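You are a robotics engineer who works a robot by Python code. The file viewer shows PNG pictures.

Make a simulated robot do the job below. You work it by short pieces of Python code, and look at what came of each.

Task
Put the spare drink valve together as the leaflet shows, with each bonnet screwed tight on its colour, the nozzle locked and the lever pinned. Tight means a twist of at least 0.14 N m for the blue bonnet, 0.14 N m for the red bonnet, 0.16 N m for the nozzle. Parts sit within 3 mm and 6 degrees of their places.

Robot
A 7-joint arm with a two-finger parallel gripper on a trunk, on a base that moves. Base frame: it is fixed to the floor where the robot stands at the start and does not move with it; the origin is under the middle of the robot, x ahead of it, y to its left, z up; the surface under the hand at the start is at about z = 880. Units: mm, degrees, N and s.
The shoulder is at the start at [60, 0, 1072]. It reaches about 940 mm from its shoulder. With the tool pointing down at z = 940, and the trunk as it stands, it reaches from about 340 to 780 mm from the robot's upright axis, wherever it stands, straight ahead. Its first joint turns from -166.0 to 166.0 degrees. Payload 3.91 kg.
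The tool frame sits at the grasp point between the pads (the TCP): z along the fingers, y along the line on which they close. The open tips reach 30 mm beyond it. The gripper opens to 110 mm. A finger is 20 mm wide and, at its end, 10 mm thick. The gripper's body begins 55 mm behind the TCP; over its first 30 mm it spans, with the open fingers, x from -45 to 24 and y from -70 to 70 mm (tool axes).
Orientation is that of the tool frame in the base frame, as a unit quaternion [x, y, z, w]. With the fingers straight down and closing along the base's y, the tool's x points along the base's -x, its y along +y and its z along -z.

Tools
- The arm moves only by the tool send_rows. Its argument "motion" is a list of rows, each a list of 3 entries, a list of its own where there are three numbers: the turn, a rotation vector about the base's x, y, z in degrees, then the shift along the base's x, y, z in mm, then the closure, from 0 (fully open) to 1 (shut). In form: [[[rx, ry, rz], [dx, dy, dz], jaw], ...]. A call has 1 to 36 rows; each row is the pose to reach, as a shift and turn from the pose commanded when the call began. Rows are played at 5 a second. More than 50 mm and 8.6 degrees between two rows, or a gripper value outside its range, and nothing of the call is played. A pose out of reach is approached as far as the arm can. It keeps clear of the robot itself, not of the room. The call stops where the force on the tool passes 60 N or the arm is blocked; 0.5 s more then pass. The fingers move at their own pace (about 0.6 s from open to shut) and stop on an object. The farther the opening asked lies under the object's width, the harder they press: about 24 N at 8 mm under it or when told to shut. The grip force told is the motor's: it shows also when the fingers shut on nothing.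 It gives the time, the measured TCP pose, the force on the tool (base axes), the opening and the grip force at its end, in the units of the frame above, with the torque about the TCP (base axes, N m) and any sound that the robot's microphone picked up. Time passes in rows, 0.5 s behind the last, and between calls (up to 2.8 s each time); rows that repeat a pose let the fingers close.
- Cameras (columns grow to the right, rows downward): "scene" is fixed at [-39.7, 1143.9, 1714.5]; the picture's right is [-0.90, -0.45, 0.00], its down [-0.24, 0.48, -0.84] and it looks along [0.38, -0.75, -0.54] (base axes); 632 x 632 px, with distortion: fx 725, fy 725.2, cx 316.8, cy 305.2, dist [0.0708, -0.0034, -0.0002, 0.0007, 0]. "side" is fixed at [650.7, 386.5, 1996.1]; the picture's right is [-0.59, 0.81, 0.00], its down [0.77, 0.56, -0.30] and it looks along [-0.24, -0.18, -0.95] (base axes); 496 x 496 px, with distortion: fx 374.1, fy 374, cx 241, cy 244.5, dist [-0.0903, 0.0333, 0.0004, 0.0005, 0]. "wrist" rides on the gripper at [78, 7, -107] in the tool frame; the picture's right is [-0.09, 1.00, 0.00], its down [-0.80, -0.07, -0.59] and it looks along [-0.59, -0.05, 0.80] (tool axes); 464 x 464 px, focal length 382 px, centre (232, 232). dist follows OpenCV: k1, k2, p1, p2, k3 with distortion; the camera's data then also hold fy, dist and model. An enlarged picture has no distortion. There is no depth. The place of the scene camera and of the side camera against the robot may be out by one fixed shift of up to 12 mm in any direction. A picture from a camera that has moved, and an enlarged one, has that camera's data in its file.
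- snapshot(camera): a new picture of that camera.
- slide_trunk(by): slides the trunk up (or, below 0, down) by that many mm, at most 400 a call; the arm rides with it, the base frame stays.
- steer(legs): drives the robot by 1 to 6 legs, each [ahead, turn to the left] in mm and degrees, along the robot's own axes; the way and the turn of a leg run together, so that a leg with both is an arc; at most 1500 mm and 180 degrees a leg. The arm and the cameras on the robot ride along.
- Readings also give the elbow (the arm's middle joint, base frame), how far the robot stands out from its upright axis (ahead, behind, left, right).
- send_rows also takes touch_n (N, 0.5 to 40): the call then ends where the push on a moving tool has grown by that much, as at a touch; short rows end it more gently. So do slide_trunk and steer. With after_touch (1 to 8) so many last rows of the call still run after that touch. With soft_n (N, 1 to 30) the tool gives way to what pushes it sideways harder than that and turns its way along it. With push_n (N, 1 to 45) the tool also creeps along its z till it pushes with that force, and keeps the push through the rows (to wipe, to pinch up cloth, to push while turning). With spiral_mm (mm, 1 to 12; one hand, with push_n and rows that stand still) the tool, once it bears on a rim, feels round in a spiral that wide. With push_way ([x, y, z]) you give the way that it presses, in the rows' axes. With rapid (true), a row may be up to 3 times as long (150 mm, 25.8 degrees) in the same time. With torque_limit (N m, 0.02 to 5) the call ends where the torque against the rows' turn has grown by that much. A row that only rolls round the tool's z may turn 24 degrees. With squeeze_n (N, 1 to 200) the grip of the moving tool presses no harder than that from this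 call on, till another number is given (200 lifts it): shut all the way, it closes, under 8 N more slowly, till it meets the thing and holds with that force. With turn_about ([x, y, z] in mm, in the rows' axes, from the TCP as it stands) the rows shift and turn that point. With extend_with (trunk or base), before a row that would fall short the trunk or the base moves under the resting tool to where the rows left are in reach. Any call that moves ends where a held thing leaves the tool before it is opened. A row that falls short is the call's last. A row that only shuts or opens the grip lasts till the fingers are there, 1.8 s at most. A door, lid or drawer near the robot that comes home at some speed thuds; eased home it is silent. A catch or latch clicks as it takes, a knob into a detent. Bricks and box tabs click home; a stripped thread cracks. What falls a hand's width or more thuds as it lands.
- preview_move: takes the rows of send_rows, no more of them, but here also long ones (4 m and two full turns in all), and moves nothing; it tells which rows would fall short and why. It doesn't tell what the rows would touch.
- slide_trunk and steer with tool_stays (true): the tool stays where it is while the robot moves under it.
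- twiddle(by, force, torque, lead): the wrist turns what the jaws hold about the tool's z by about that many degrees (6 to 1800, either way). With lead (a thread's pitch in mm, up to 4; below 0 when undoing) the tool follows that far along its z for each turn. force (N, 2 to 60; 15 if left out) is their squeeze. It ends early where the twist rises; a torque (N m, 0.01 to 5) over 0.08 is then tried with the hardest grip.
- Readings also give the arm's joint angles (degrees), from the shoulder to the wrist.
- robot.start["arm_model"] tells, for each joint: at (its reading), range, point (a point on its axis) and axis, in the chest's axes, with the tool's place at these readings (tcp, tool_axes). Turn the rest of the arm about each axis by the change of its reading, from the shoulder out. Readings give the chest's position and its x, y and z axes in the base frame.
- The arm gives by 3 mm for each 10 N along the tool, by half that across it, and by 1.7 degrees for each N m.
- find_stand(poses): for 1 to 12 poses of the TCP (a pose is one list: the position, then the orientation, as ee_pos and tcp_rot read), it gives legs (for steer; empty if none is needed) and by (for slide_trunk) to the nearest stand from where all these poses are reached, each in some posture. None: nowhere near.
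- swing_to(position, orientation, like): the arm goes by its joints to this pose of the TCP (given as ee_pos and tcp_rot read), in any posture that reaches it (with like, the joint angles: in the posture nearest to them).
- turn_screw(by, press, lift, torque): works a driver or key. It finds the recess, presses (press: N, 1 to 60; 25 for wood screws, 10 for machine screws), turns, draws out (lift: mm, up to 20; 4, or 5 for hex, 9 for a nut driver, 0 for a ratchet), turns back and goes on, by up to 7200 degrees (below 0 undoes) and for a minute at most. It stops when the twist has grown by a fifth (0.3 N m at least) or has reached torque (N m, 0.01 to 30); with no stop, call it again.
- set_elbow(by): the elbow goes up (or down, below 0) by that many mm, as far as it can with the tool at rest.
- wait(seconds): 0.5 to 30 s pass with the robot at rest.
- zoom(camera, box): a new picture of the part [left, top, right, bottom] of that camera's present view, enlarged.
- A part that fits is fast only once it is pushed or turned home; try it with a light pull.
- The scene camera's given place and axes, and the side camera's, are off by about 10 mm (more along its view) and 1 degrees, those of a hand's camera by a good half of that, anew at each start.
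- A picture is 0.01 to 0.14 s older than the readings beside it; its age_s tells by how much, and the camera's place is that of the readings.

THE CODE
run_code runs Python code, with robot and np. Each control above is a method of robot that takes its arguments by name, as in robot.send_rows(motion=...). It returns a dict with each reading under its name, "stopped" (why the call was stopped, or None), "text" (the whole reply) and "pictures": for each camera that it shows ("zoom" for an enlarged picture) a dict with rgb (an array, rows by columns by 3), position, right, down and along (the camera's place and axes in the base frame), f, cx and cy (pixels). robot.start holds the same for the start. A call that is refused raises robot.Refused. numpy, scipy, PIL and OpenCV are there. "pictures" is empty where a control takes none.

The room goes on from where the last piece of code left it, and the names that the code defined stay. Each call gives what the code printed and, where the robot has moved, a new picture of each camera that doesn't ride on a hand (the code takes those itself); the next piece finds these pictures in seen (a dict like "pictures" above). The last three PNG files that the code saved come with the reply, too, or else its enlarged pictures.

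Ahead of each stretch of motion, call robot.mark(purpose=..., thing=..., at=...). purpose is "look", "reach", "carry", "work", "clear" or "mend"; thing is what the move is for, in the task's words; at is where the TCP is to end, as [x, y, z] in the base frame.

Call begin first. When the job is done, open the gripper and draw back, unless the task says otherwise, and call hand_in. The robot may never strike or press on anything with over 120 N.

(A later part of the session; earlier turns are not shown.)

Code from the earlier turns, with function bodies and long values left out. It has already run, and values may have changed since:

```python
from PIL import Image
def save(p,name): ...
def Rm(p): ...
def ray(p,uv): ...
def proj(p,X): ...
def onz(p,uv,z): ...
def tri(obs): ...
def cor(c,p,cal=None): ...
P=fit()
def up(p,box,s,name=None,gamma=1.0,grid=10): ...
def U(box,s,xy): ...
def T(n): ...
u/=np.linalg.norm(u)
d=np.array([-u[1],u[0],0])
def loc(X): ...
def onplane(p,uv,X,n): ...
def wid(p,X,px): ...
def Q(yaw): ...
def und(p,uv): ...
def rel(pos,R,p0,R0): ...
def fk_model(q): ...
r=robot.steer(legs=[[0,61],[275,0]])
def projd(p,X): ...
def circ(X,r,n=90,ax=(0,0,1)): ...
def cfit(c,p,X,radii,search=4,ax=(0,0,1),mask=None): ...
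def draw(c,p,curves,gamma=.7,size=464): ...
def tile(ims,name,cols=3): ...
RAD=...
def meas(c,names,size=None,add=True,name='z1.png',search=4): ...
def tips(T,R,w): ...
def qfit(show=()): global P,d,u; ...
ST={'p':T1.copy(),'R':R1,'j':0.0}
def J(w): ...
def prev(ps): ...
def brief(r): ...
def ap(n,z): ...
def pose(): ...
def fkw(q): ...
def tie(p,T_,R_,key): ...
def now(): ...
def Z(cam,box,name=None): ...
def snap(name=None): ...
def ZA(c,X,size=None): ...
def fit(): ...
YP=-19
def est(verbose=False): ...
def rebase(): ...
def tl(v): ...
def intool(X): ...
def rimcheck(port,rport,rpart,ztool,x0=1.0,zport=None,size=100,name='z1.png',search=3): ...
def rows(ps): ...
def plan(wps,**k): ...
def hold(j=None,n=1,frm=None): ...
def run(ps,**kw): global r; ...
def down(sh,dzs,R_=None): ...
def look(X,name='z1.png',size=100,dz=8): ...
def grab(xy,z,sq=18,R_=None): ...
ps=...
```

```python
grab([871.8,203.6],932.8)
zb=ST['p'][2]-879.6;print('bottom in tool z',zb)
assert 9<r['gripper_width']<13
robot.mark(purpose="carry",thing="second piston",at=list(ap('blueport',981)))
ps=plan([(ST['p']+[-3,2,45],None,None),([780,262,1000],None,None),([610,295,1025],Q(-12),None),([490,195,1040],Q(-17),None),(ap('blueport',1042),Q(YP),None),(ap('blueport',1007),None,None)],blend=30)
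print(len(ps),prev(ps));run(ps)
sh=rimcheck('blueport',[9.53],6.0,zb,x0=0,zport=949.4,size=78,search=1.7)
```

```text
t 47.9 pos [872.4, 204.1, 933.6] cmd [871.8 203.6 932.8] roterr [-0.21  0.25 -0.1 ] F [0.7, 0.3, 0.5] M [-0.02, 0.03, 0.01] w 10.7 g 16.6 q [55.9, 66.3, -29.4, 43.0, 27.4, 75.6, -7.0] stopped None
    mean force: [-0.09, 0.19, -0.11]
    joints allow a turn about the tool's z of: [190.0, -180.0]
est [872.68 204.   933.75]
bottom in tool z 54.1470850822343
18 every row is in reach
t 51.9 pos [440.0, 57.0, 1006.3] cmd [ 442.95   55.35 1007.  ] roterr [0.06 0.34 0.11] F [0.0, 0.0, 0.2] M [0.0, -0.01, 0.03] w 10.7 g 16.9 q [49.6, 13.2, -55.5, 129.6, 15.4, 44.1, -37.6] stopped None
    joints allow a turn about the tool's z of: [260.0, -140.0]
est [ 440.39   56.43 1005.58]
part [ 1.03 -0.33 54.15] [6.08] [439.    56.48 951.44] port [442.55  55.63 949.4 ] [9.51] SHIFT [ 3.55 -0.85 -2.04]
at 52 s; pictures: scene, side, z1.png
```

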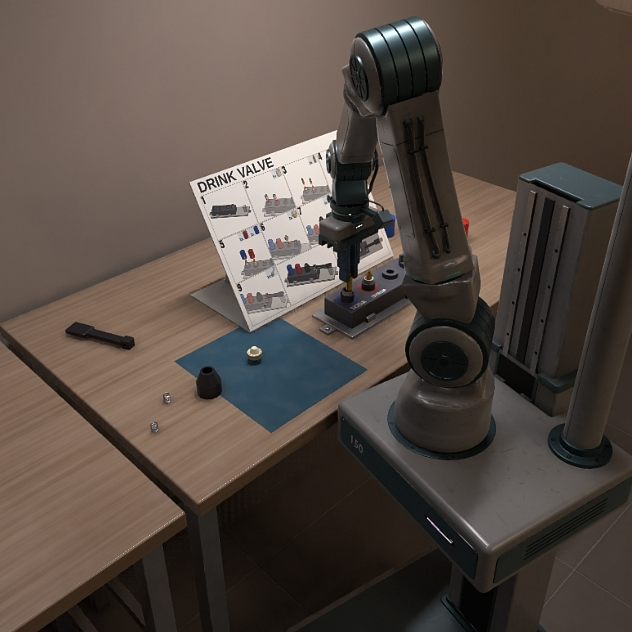

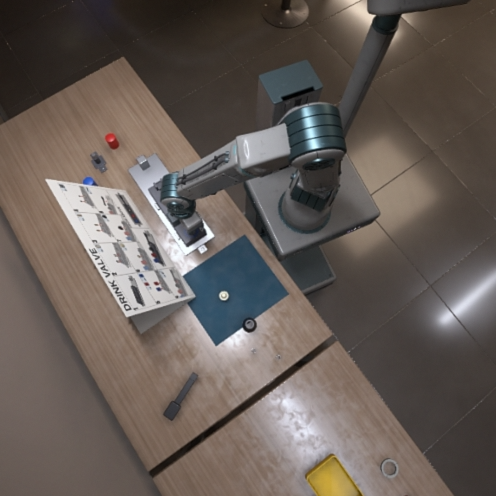

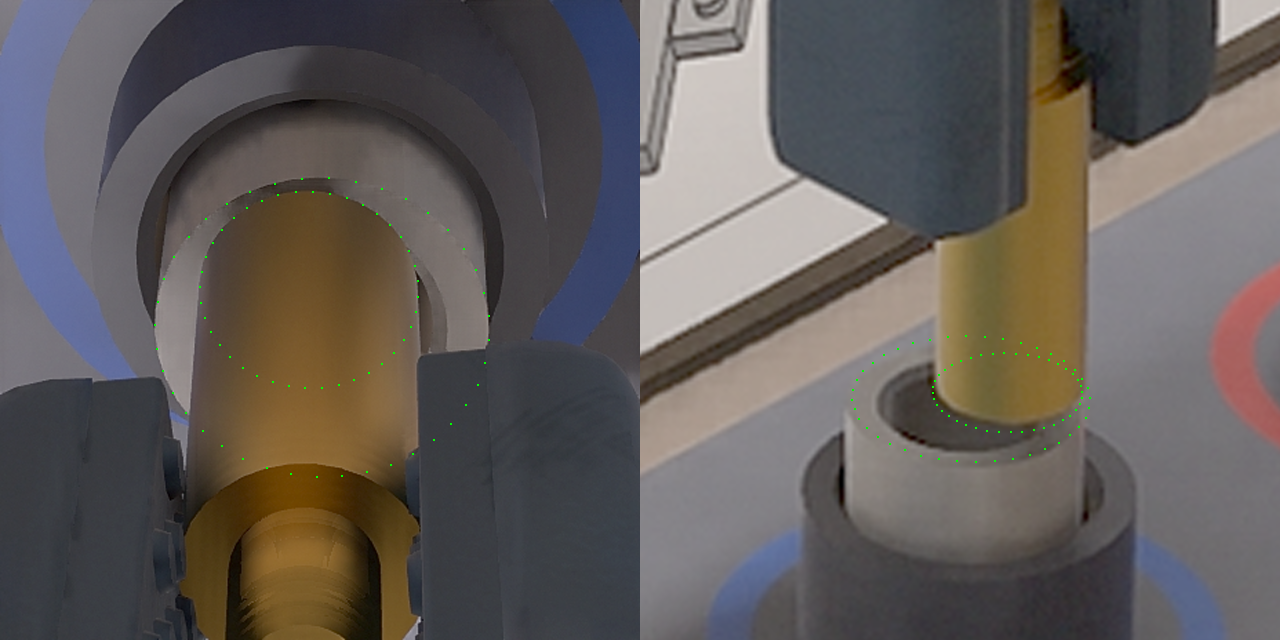

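```python
zb=53.6
run([(ST['p']+[2.5,-.6,-.2],ST['Rc'],1.0),(ST['p']+[4.0,-1.1,-.8],ST['Rc'],1.0)])
sh=rimcheck('blueport',[9.53],6.0,zb,x0=1,zport=949.4,size=78,search=1.4)
```

```text
t 52.5 pos [445.0, 54.5, 1005.2] cmd [ 444.39   55.33 1004.78] roterr [-0.06  0.36 -0.  ] F [0.4, 0.7, 0.6] M [-0.03, 0.01, -0.02] w 10.7 g 16.7 q [49.9, 13.9, -55.1, 129.0, 16.0, 44.3, -37.8] stopped None
    joints allow a turn about the tool's z of: [260.0, -140.0]
est [ 444.67   55.07 1004.97]
part [ 3.08 -0.35 53.61] [6.16] [441.28  55.71 951.38] port [442.59  55.05 949.4 ] [9.5] SHIFT [ 1.32 -0.66 -1.98]
at 53 s; pictures: scene, side, z1.png
```

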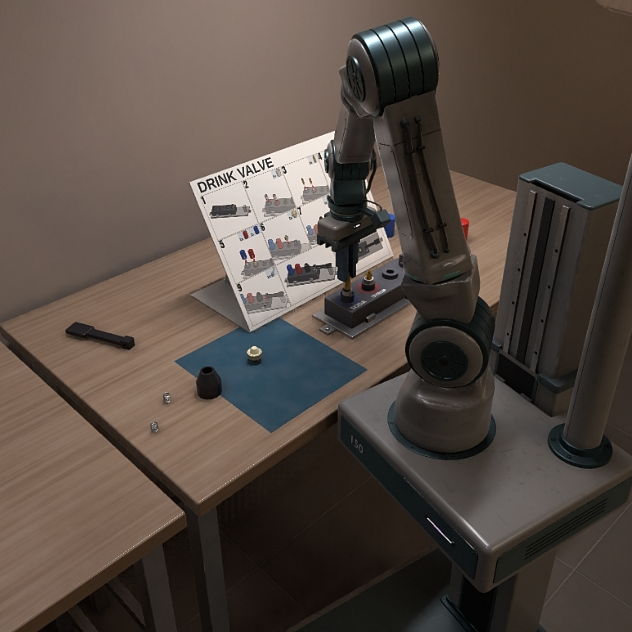

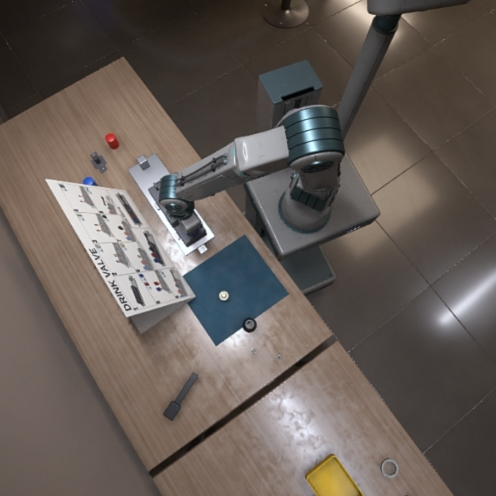

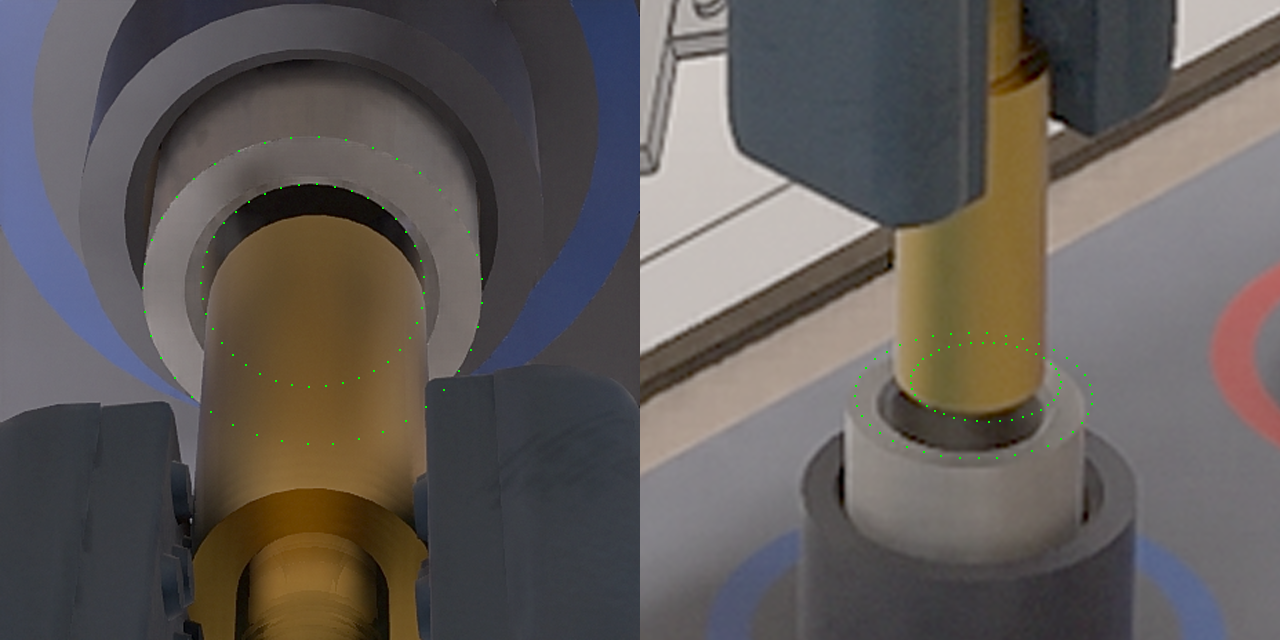

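```python
run(down([0,-.2],[1.5,3.5,5.5,8,12,16,20,23,24.3,25,25]),touch_n=8)
look(ap('blueport',950),dz=0)
```

```text
t 54.9 pos [446.7, 54.8, 980.5] cmd [444.67  54.87 979.97] roterr [0.08 0.45 0.11] F [0.0, 0.4, 1.9] M [0.02, 0.0, 0.01] w 10.7 g 16.5 q [53.7, 17.6, -51.8, 130.2, 20.9, 40.9, -42.3] stopped None
    joints allow a turn about the tool's z of: [260.0, -150.0]
est [445.95  54.6  980.12]
at 55 s; pictures: scene, side, z1.png
```

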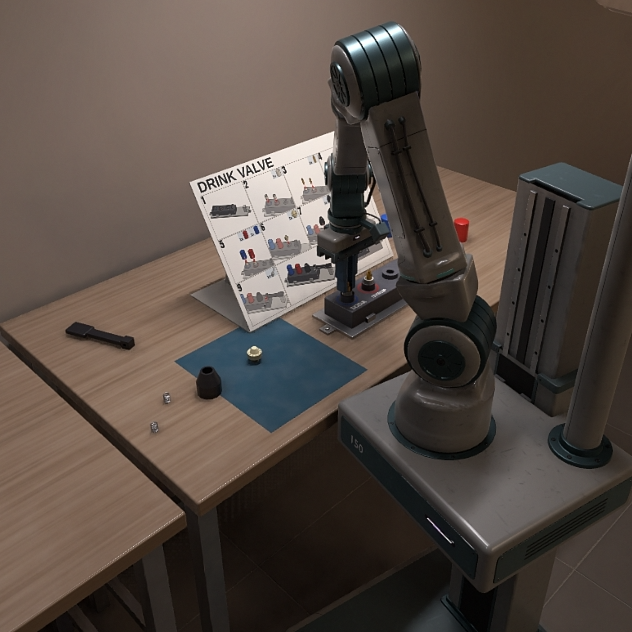

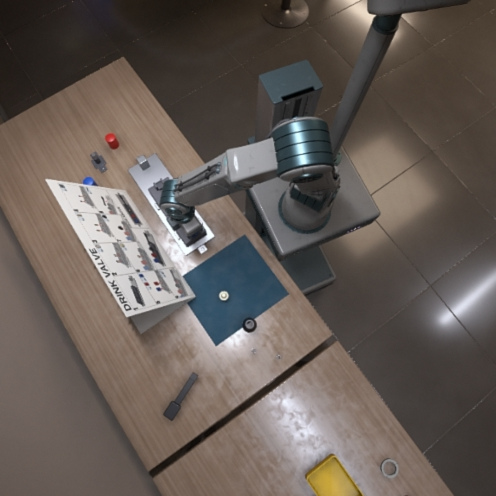

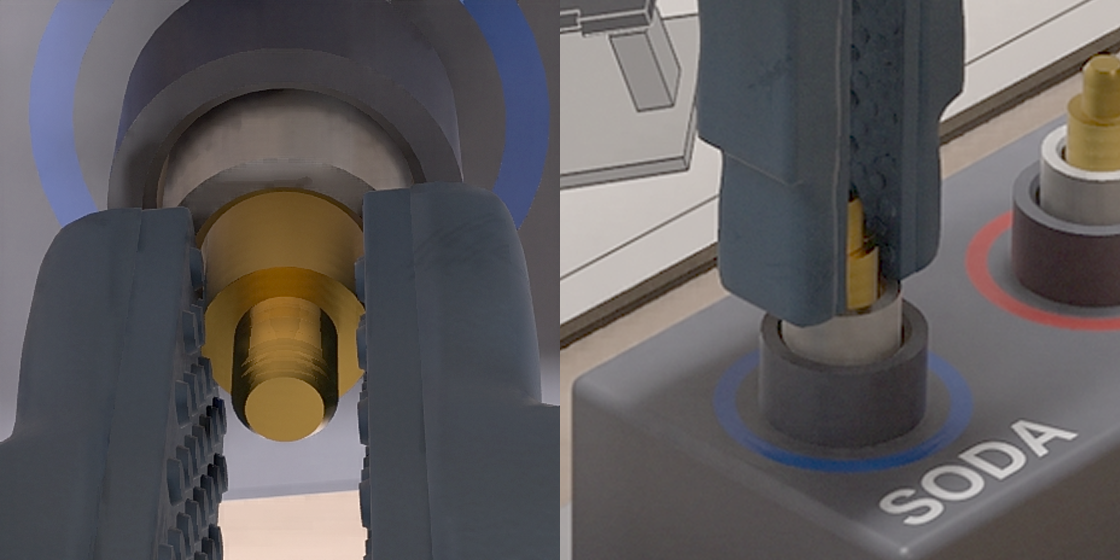

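```python
robot.mark(purpose="clear",thing="second piston",at=list(ST['p']))
run(hold(J(30),1))
robot.mark(purpose="reach",thing="first spring",at=list(ap('spA',913.5)))
run(plan([(ST['p']+[0,0,55],None,None),([505,205,1025],Q(-5),None),(ap('spA',995),Q(15),None),(ap('spA',934),None,None)],blend=30))
RAD['spA']=RAD['spB']=[6.05,4.75]
meas('w',['spA'],add=False,search=2)
G=ZA('c',(P['blueport']+P['redport'])/2+[0,0,10]);Image.fromarray(draw('c',G,[circ(ap(n,956.7),6,24) for n in ('blueport','redport')],size=1264,gamma=.6)[400:860,350:910]).save('z2.png')
```

```text
t 55.5 pos [446.7, 54.8, 980.4] cmd [445.95  54.6  980.12] roterr [0.08 0.45 0.11] F [0.3, 0.6, 0.8] M [-0.01, -0.02, 0.02] w 29.6 g 0.0 q [53.7, 17.6, -51.8, 130.2, 20.9, 40.9, -42.3] stopped None
    mean force: [0.19, 0.01, 0.54]
    joints allow a turn about the tool's z of: [260.0, -150.0]
est [445.98  54.57 980.06]
t 58.9 pos [614.3, 409.1, 934.3] cmd [612.33 409.61 934.  ] roterr [-0.01  0.11  0.06] F [-0.2, -0.5, -0.5] M [0.0, 0.04, 0.0] w 29.6 g 0.1 q [20.2, 30.8, -29.4, 114.0, 22.6, 40.9, -19.5] stopped None
    joints allow a turn about the tool's z of: [230.0, -230.0]
est [614.71 408.95 934.41]
w spA [611.45 409.14 892.95] diff [-0.88 -0.47  0.  ] [6.11 4.55]
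at 59 s; pictures: scene, side, z1.png, z2.png
```

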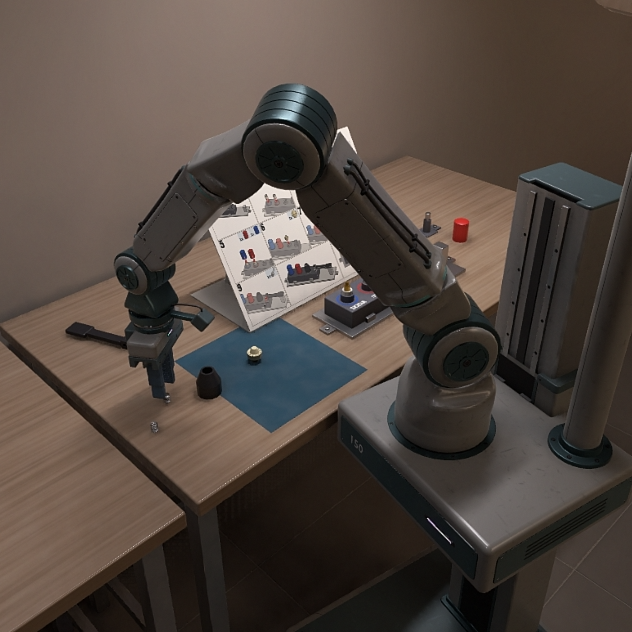

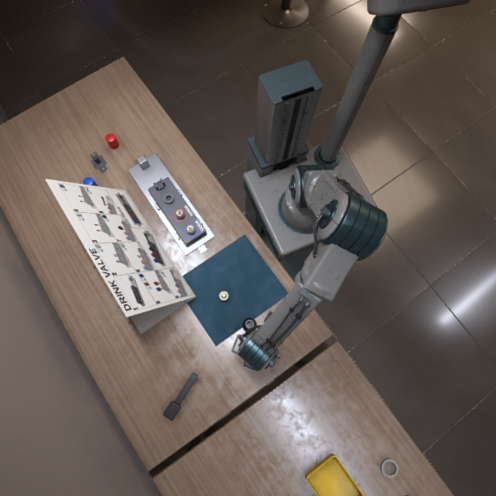

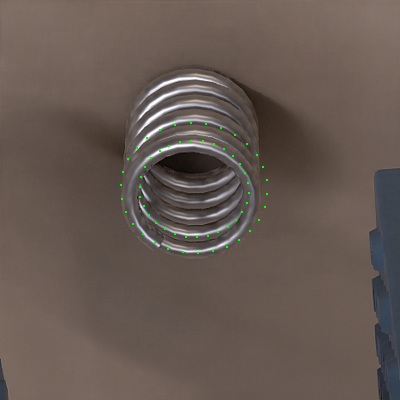

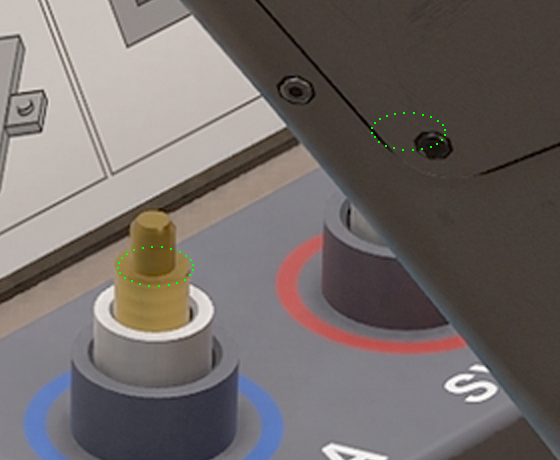

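```python
grab([612.0,409.1],913.5,sq=12)
zb=ST['p'][2]-879.6;print('bottom in tool z',zb)
assert 8<r['gripper_width']<13.5
robot.mark(purpose="carry",thing="first spring",at=list(ap('redport',991)))
run(plan([(ST['p']+[-3,-3,90],None,None),([500,190,1030],Q(-5),None),(ap('redport',1036),Q(YP),None),(ap('redport',1007),None,None)],blend=30))
def spcheck(port,xy=(0,0),name='z1.png'):
    pw=ZA('w',ap(port,962),78);pc=cor('w',pw);X0=ap(port,949.3);cy2=proj(pc,X0)[1]
    Xs,rs,_=cfit('w',pw,X0,[9.53],1.7,mask=lambda q:q[:,1]<cy2+30);print('sleeve',Xs,rs)
    Xb=tl([xy[0],xy[1],zb]);Xt=tl([xy[0],xy[1],zb-13.6]);print('spring',Xb,'SHIFT',Xs-Xb+[0,0,16])
    cv=[circ(Xs,9.53,36),circ(Xs+[0,0,8],6,24),circ(Xb,6.05,24),circ(Xt,6.05,24)]
    G=ZA('c',ap(port,965));tile([draw('w',pw,cv,size=640),draw('c',G,cv,size=632*4,gamma=.5)[944:1584,944:1584]],name)
    return Xs-Xb
spcheck('redport')
```

```text
t 61.0 pos [611.1, 410.0, 913.0] cmd [612.  409.1 913.5] roterr [-0.01  0.11  0.06] F [1.3, 0.3, -0.1] M [-0.04, 0.0, -0.01] w 11.6 g 10.9 q [21.2, 32.6, -27.7, 115.6, 24.3, 37.5, -20.9] stopped None
    mean force: [-0.01, -0.07, 0.1]
    joints allow a turn about the tool's z of: [230.0, -230.0]
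est [610.14 409.57 912.7 ]
bottom in tool z 33.09861801280056
t 64.7 pos [423.4, -2.4, 1007.4] cmd [ 423.39   -1.33 1007.  ] roterr [-0.02 -0.11 -0.  ] F [-0.4, 0.9, -0.2] M [-0.01, -0.01, 0.0] w 11.6 g 10.9 q [59.0, 18.6, -56.6, 124.5, 21.5, 47.0, -51.3] stopped None
    joints allow a turn about the tool's z of: [270.0, -140.0]
est [ 424.04   -1.86 1007.63]
sleeve [422.51  -2.11 949.3 ] [9.51]
spring [424.12  -1.87 974.53] SHIFT [-1.61 -0.25 -9.23]
at 65 s; pictures: scene, side, z1.png
```

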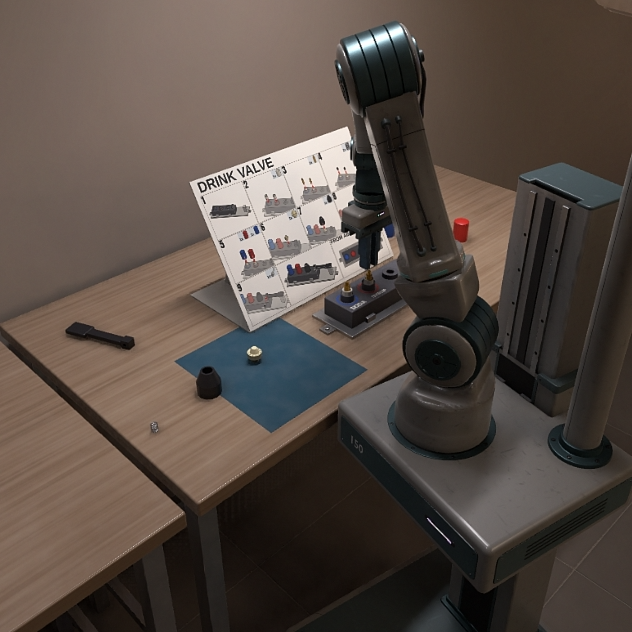

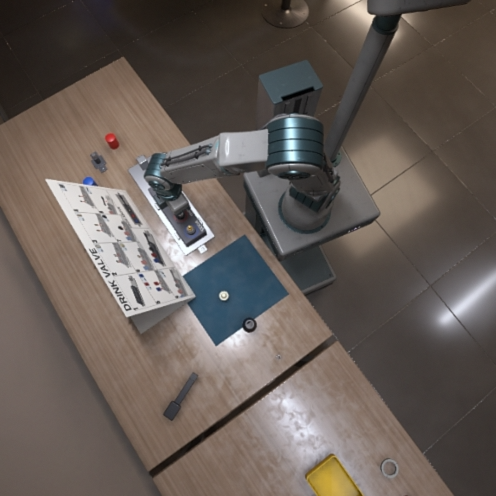

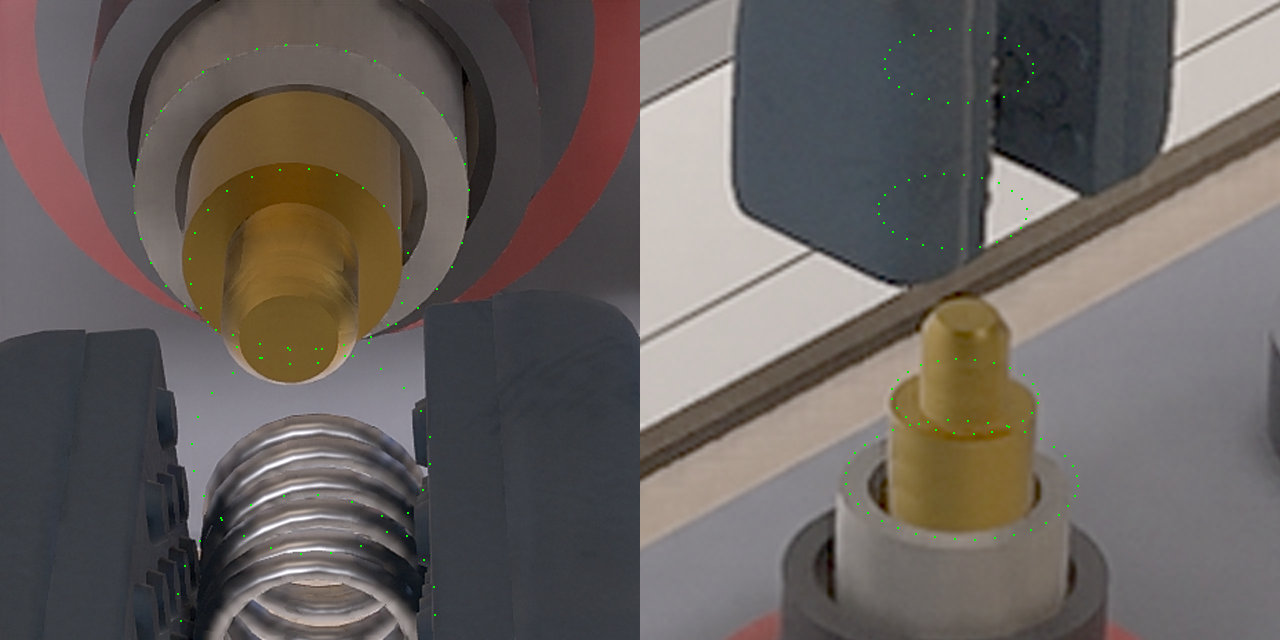

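```python
pw=ZA('w',tl([-2,0,34]),78);up(pw,(0,0,464,464),2,'z1.png',.7,20)
Xs,rs,_=cfit('w',pw,ap('redport',965.3)+[-1,-1,0],[2.55],1.5);print('stem',Xs,rs)
Xs2,rs,_=cfit('w',pw,ap('redport',957.3)+[-1,-1,0],[6],1.5);print('shoulder',Xs2,rs)
Image.fromarray(draw('w',pw,[circ(Xs,2.55,20),circ(Xs2,6,30),circ(tl([-3.9,0,zb]),6.05,30),circ(tl([-3.9,0,zb-13.6]),6.05,30)],size=928)).save('z1.png')
```

```text
stem [422.32  -2.44 965.3 ] [2.62]
shoulder [422.09  -2.31 957.3 ] [6.]
at 65 s; pictures: z1.png
```

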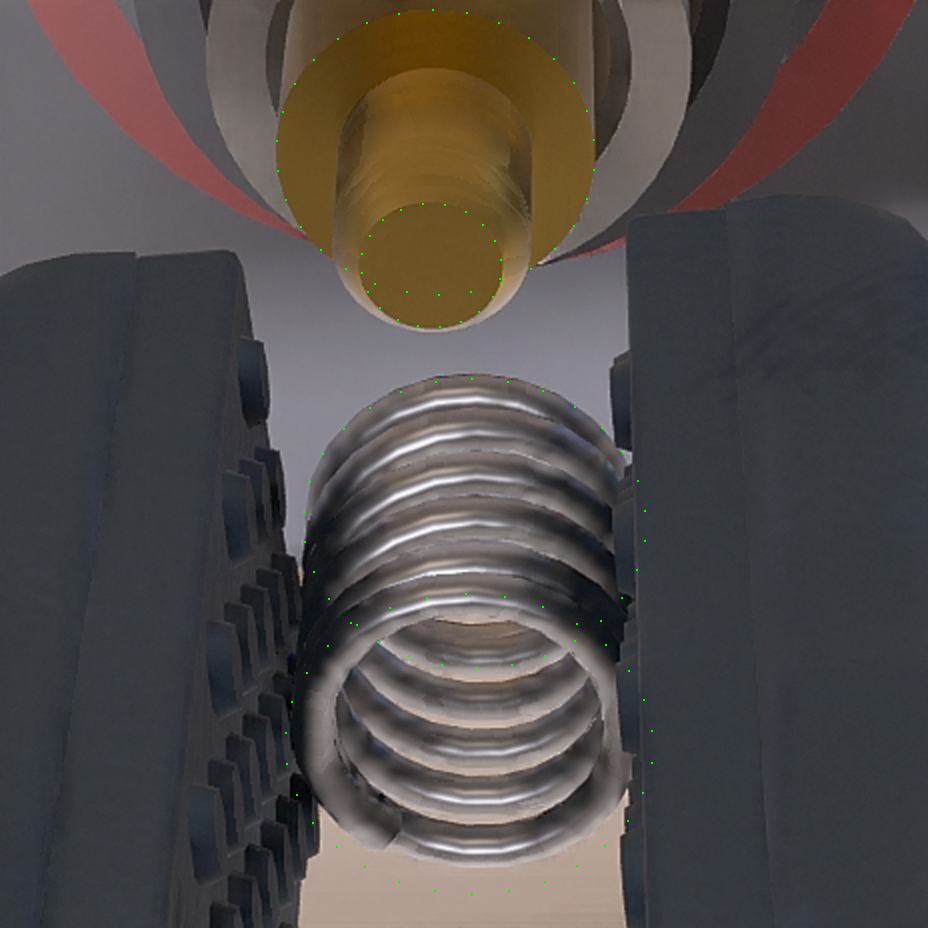

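```python
run([(ST['p']+[-3,.3,-2.5],ST['Rc'],1.0),(ST['p']+[-4.8,.5,-5.5],ST['Rc'],1.0)])
sh=spcheck('redport',(-3.1,-.1))
```

```text
t 65.3 pos [419.2, -0.7, 1002.2] cmd [ 419.24   -1.36 1002.13] roterr [-0.02 -0.11 -0.  ] F [0.0, -0.1, -0.1] M [-0.02, -0.01, -0.02] w 11.6 g 11.2 q [59.8, 18.7, -56.3, 125.5, 22.0, 45.9, -52.3] stopped None
    joints allow a turn about the tool's z of: [270.0, -130.0]
est [ 418.84   -1.37 1002.09]
sleeve [422.84  -1.87 949.3 ] [9.49]
spring [421.81  -2.48 969.  ] SHIFT [ 1.04  0.61 -3.7 ]
at 65 s; pictures: scene, side, z1.png
```

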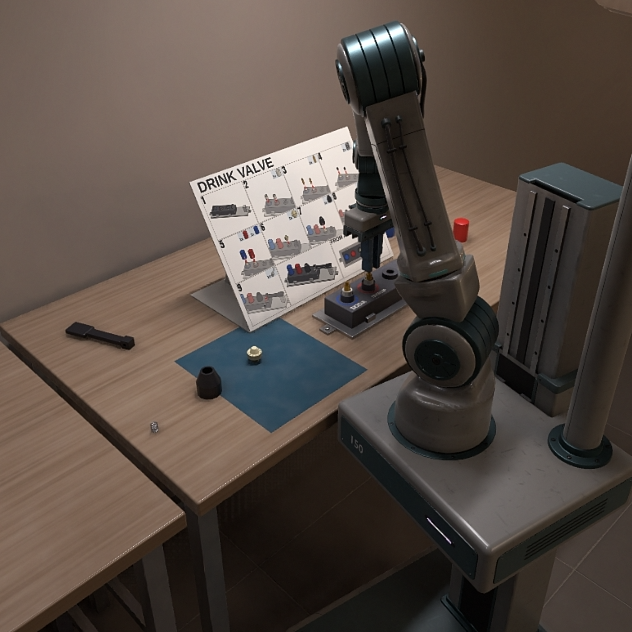

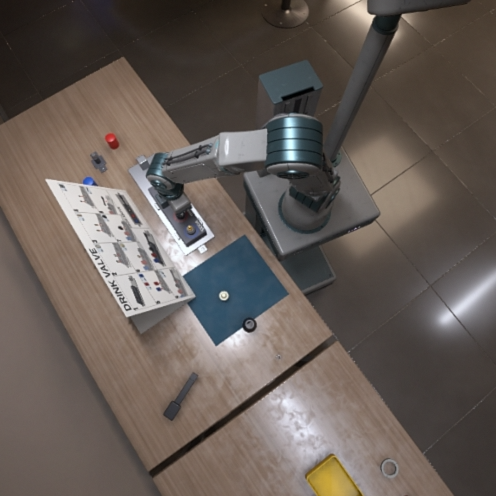

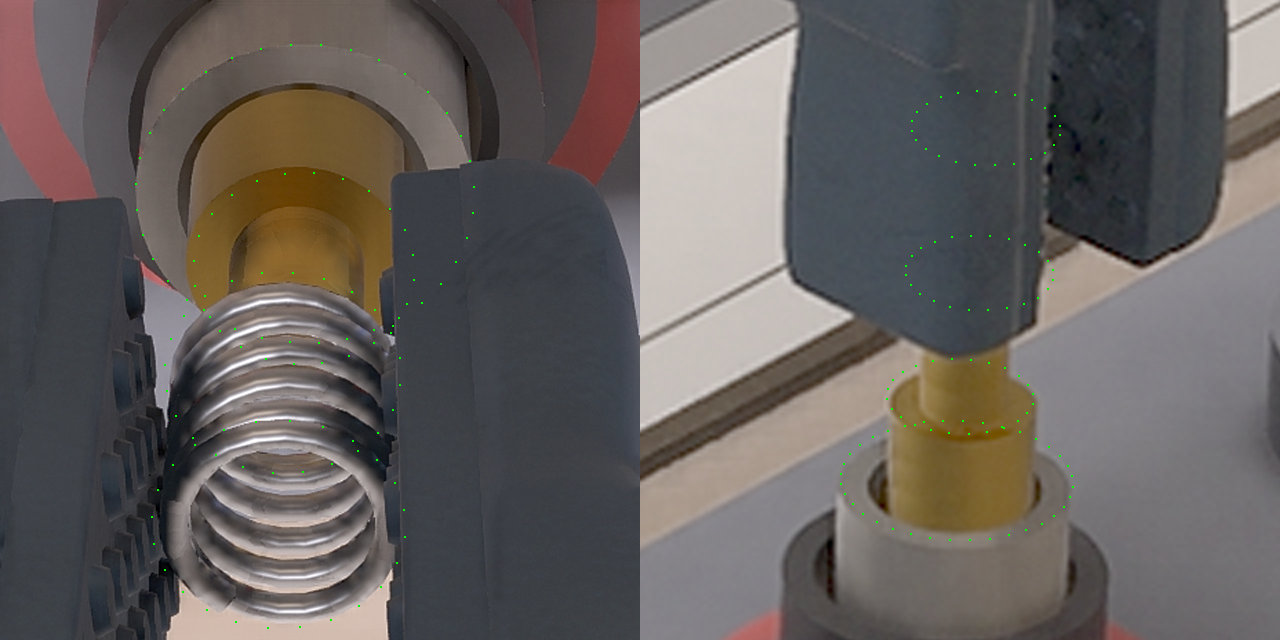

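```python
run(down([.7,.35],[1.5,3.5,5.5,7.5,9.5,11,11.9]),touch_n=3)
look(ap('redport',958),dz=0)
```

```text
t 66.9 pos [419.7, 1.3, 991.3] cmd [419.54  -1.02 990.19] roterr [-0.02 -0.11 -0.  ] F [0.4, -1.1, 3.0] M [0.0, -0.05, 0.04] w 11.6 g 10.7 q [61.1, 20.0, -54.9, 126.4, 23.7, 44.2, -53.7] stopped None
    joints allow a turn about the tool's z of: [270.0, -140.0]
est [418.75   0.46 990.82]
at 67 s; pictures: scene, side, z1.png
```

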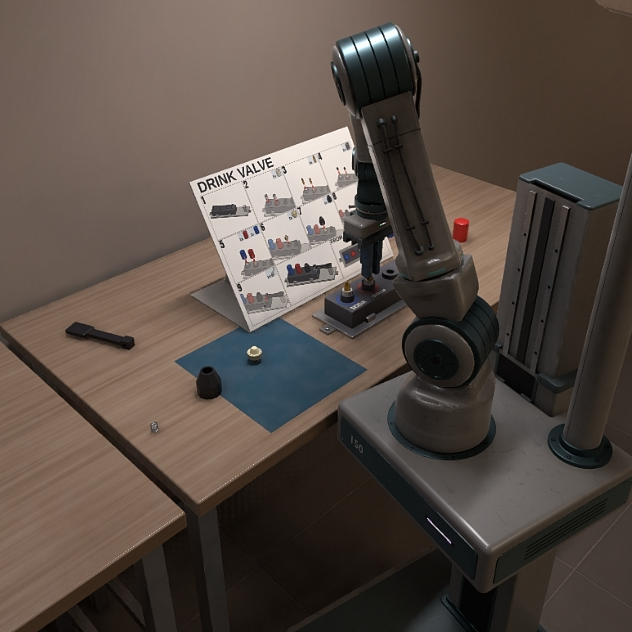

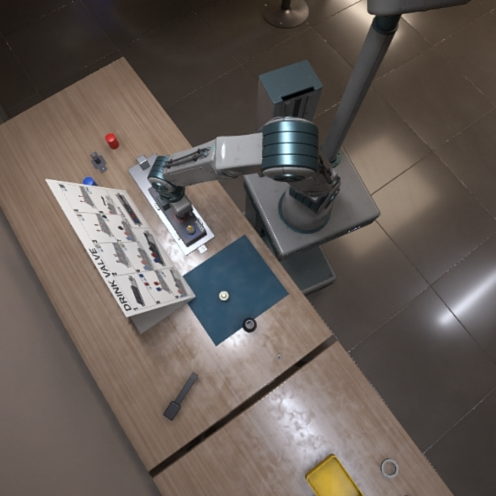

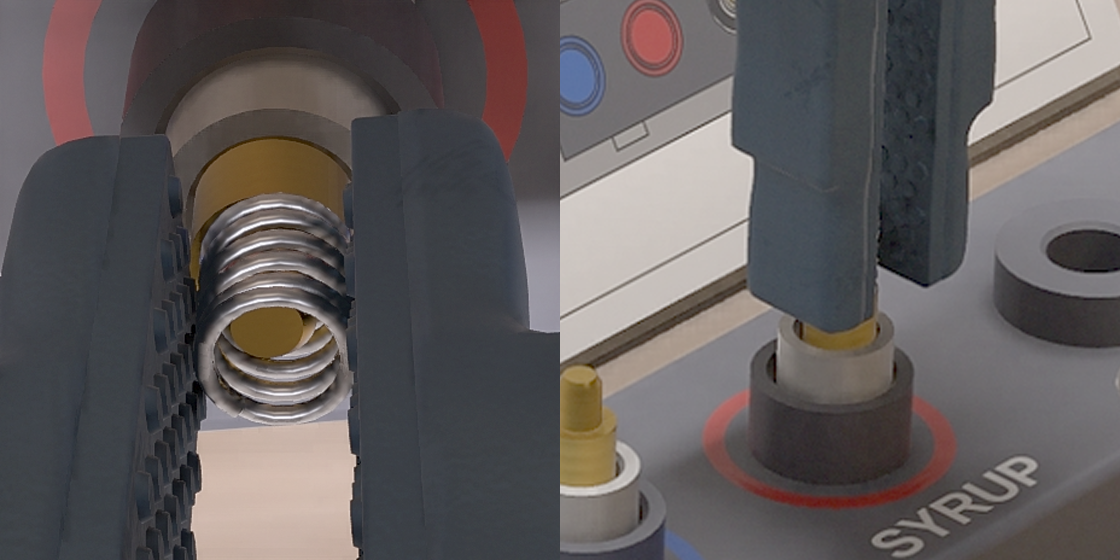

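```python
robot.mark(purpose="clear",thing="first spring",at=list(ST['p']))
run(hold(J(30),1))
robot.mark(purpose="reach",thing="second spring",at=list(ap('spB',913.5)))
run(plan([(ST['p']+[0,0,50],None,None),([495,205,1030],Q(0),None),(ap('spB',995),Q(25),None),(ap('spB',934),None,None)],blend=30))
pw=ZA('w',P['spB'],78);G=ZA('c',(P['blueport']+P['redport'])/2+[0,0,10]);G_=ZA('s',(P['blueport']+P['redport'])/2+[0,0,10])
tile([draw('w',pw,[circ(ap('spB',893),5.75,30),circ(ap('spB',880),5.75,30)]),draw('c',G,[]),draw('s',G_,[])],'z1.png');print(P['spB'])
```

```text
t 67.5 pos [419.6, 1.3, 991.2] cmd [418.75   0.46 990.82] roterr [-0.04 -0.23 -0.  ] F [-0.6, 0.6, -0.2] M [-0.01, -0.01, 0.0] w 30.2 g 0.0 q [61.1, 19.9, -54.9, 126.5, 23.7, 44.1, -53.8] stopped None
    mean force: [0.34, 0.37, 0.95]
    joints allow a turn about the tool's z of: [270.0, -140.0]
est [418.64   0.5  990.75]
t 71.3 pos [586.7, 477.4, 932.5] cmd [586.87 476.95 934.  ] roterr [0.17 0.27 0.07] F [0.3, -0.5, -0.9] M [0.01, -0.04, 0.02] w 30.2 g 0.0 q [13.1, 30.0, -26.6, 114.6, 20.5, 40.2, -18.5] stopped None
    joints allow a turn about the tool's z of: [230.0, -230.0]
est [586.68 477.36 932.78]
[586.87 476.95 893.04]
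at 71 s; pictures: scene, side, z1.png
```

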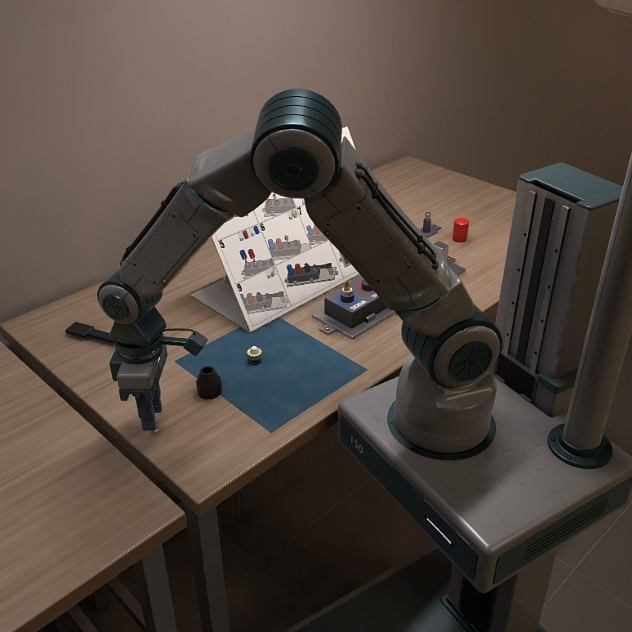

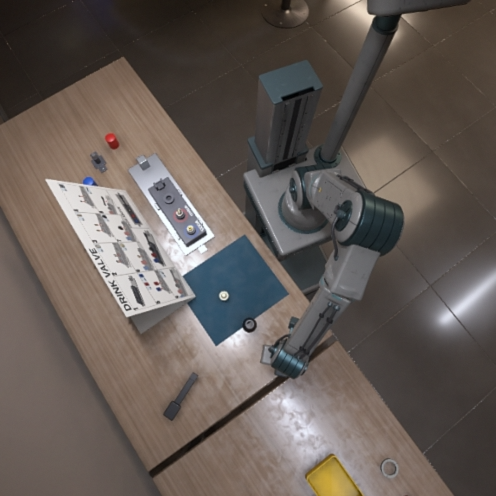

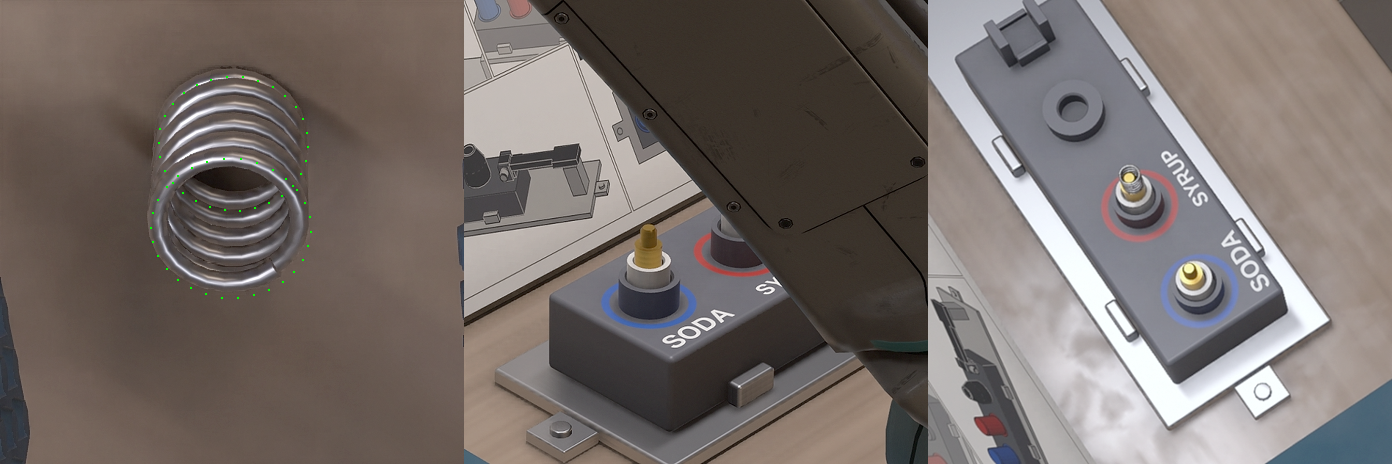

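```python
grab([586.5,476.6],913.5,sq=12)
zb=ST['p'][2]-879.6;print('bottom in tool z',zb)
assert 8<r['gripper_width']<13.5
robot.mark(purpose="carry",thing="second spring",at=list(ap('blueport',991)))
run(plan([(ST['p']+[-3,-3,95],None,None),([505,240,1030],Q(0),None),(ap('blueport',1036)+[1,0,0],Q(YP),None),(ap('blueport',1005)+[1,0,0],None,None)],blend=30))
sh=spcheck('blueport')
```

```text
t 73.5 pos [588.5, 476.2, 914.6] cmd [586.5 476.6 913.5] roterr [0.09 0.14 0.07] F [0.2, -0.4, 0.8] M [-0.01, 0.02, -0.02] w 11.3 g 10.0 q [14.3, 32.0, -25.2, 115.1, 21.9, 37.7, -19.7] stopped None
    mean force: [0.07, 0.09, 0.22]
    joints allow a turn about the tool's z of: [230.0, -230.0]
est [587.82 476.4  914.74]
bottom in tool z 35.14345526044872
t 77.2 pos [443.3, 54.8, 1004.4] cmd [ 443.95   55.35 1005.  ] roterr [0.25 0.08 0.11] F [0.1, -0.2, 0.2] M [0.0, 0.03, 0.0] w 11.3 g 10.7 q [47.5, 14.9, -58.4, 129.2, 18.2, 44.6, -40.4] stopped None
    joints allow a turn about the tool's z of: [260.0, -140.0]
est [ 443.02   55.02 1004.43]
sleeve [442.9  55.3 949.3] [9.54]
spring [442.95  55.15 969.29] SHIFT [-0.05  0.15 -3.99]
at 77 s; pictures: scene, side, z1.png
```

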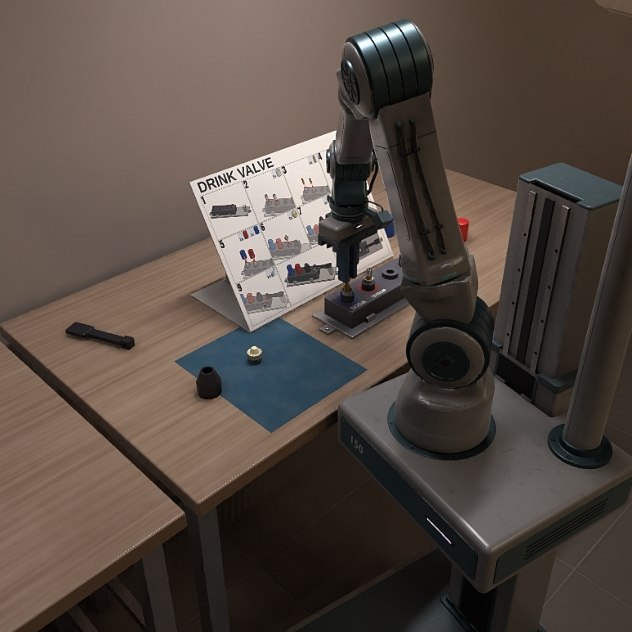

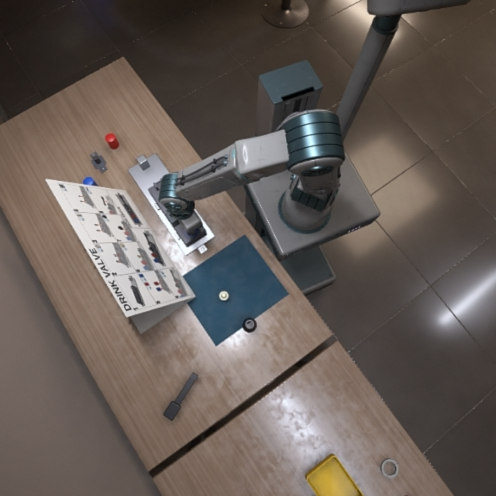

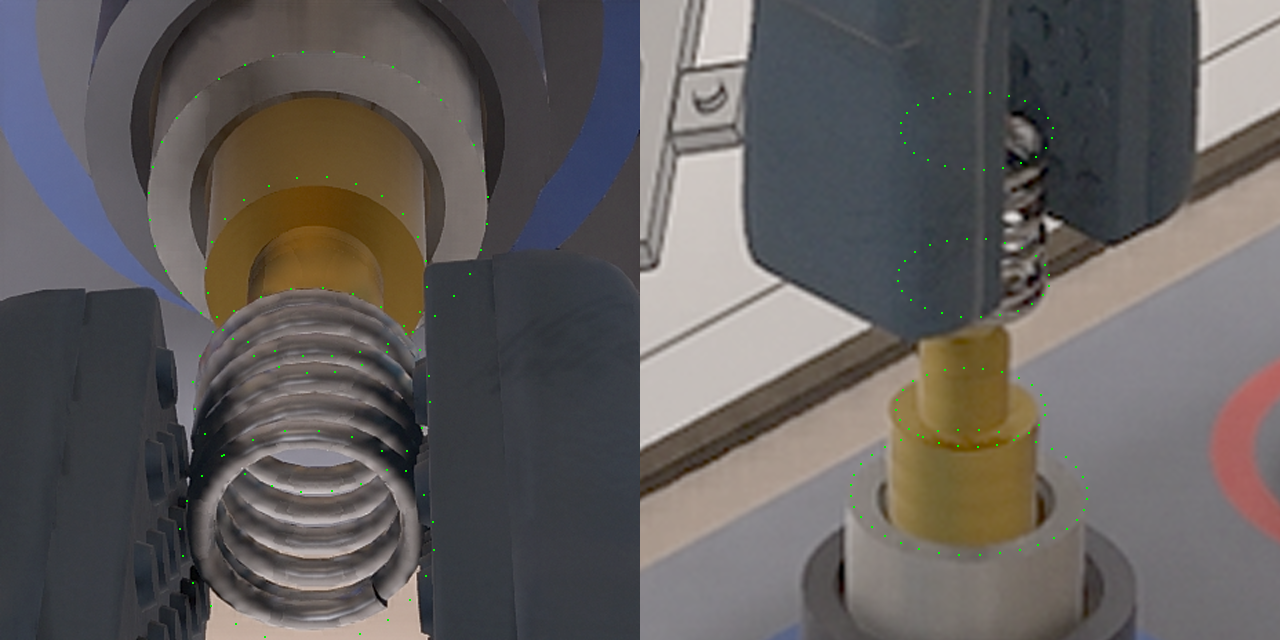

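```python
run(down([.5,0],[1.5,3.5,5.5,7.5,9.5,11,12.2]),touch_n=3)
look(ap('blueport',958),dz=0)
qfit(['red','blue','pin','diff','noz']);print(loc(P['blue']))
```

```text
t 78.9 pos [442.6, 54.9, 990.9] cmd [443.52  55.02 992.23] roterr [ 0.02  0.11 -0.  ] F [0.5, 0.3, 1.3] M [0.0, -0.01, -0.01] w 11.3 g 9.7 q [49.3, 16.4, -56.9, 129.9, 20.4, 42.9, -42.4] stopped None
    joints allow a turn about the tool's z of: [260.0, -140.0]
est [443.47  54.73 992.08]
red [ 346.35 -366.11  924.98] [ 0.8  0.3  0.5 -0.1  0.   1.3]
blue [ 507.43 -313.85  925.  ] [ 0.5  0.4 -0.7  0.   0.5  0.3]
pin [ 427.32 -364.07  929.7 ] [ 0.6  0.4 -1.  -0.4  0.7  0.2]
diff [537.78 248.12 907.11] [ 0.2 -0.1  0.   0.5]
noz [562.41 358.03 925.34] [-0.4 -0.5 -0.   1.1  0.3 -0.5]
{'c': array([ 3.68, 19.57, 24.91, -0.62, -0.36,  0.11]), 's': array([-1.02,  0.28,  8.71, -0.67,  0.28, -0.1 ]), 'w': array([ 3.4 , -5.34,  0.83,  0.15,  0.27,  0.25])} 29.80043500643755
[328.76 179.96 925.  ]
at 79 s; pictures: scene, side, z1.png
```

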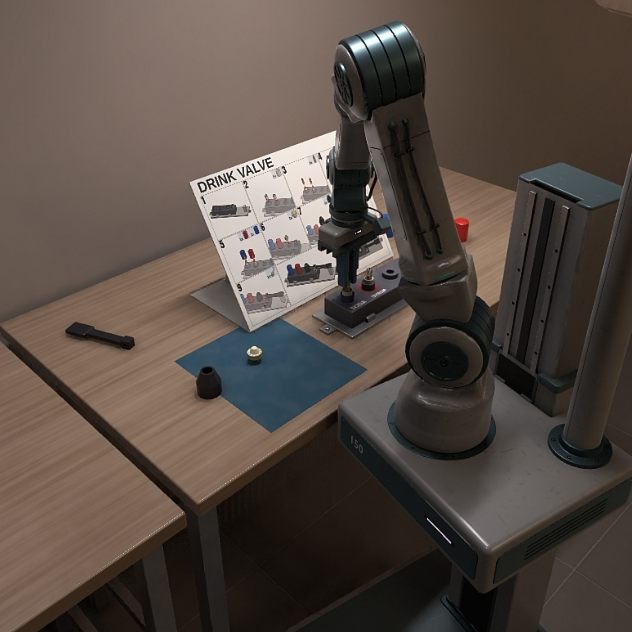

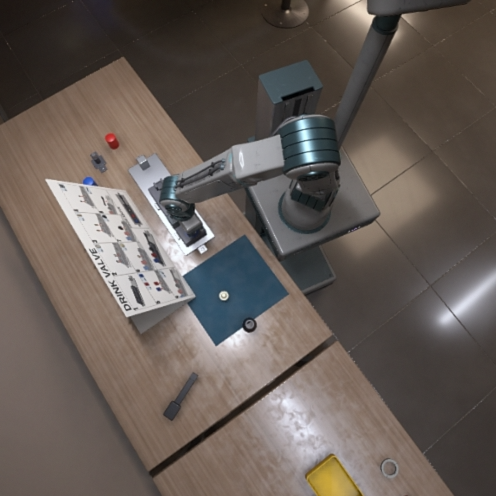

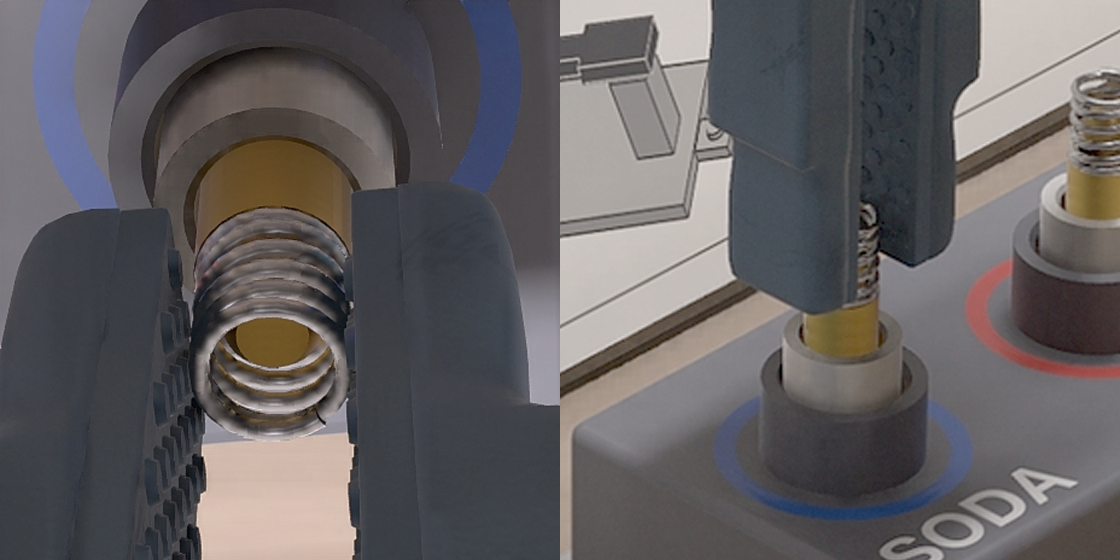

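```python
def W(uu,dd,z): X=P['blueport']+u*uu+d*dd; X[2]=z; return X
robot.mark(purpose="clear",thing="second spring",at=list(ST['p']))
run(hold(J(32),1))
robot.mark(purpose="reach",thing="blue bonnet",at=list(ap('blue',933)))
ps=plan([(ST['p']+[0,0,52],None,None),(W(180,-5,1035),Q(-50),J(52)),(W(362,45,1000),Q(-72),None),(W(358,150,980),None,None),(ap('blue',972)+u*2,None,None)],blend=30)
print(len(ps),prev(ps));run(ps);print(r['elbow'])
RAD['blue']=RAD['red']=[17.0]
P['bl']=ap('blue',924);RAD['bl']=[17.1]
meas('w',['bl'],size=150,add=False)
save(ZA('s',ST['p']+[0,0,100],120),'z2.png');snap('z3.png');
```

```text
t 79.6 pos [443.5, 54.2, 992.0] cmd [443.47  54.73 992.08] roterr [ 0.02  0.11 -0.  ] F [0.2, -0.2, 1.0] M [0.01, -0.01, -0.02] w 32.6 g 0.1 q [49.4, 16.5, -56.7, 130.0, 20.6, 42.8, -42.6] stopped None
    mean force: [0.12, 0.22, 1.67]
    joints allow a turn about the tool's z of: [260.0, -140.0]
est [443.53  55.04 991.67]
16 every row is in reach
t 83.3 pos [507.8, -314.6, 972.4] cmd [ 506.79 -315.74  972.  ] roterr [0.   0.   0.14] F [-0.2, -0.3, 1.0] M [0.0, -0.03, -0.01] w 51.6 g 0.1 q [102.5, 66.1, -51.0, 47.4, 45.9, 81.5, -6.9] stopped None
    joints allow a turn about the tool's z of: [180.0, -180.0]
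est [ 507.67 -315.56  972.73]
[411.9, 22.9, 1204.3]
w bl [ 506.73 -314.79  924.  ] diff [-0.7  -0.95  0.  ] [17.08]
at 83 s; pictures: scene, side, z1.png, z2.png, z3.png
```

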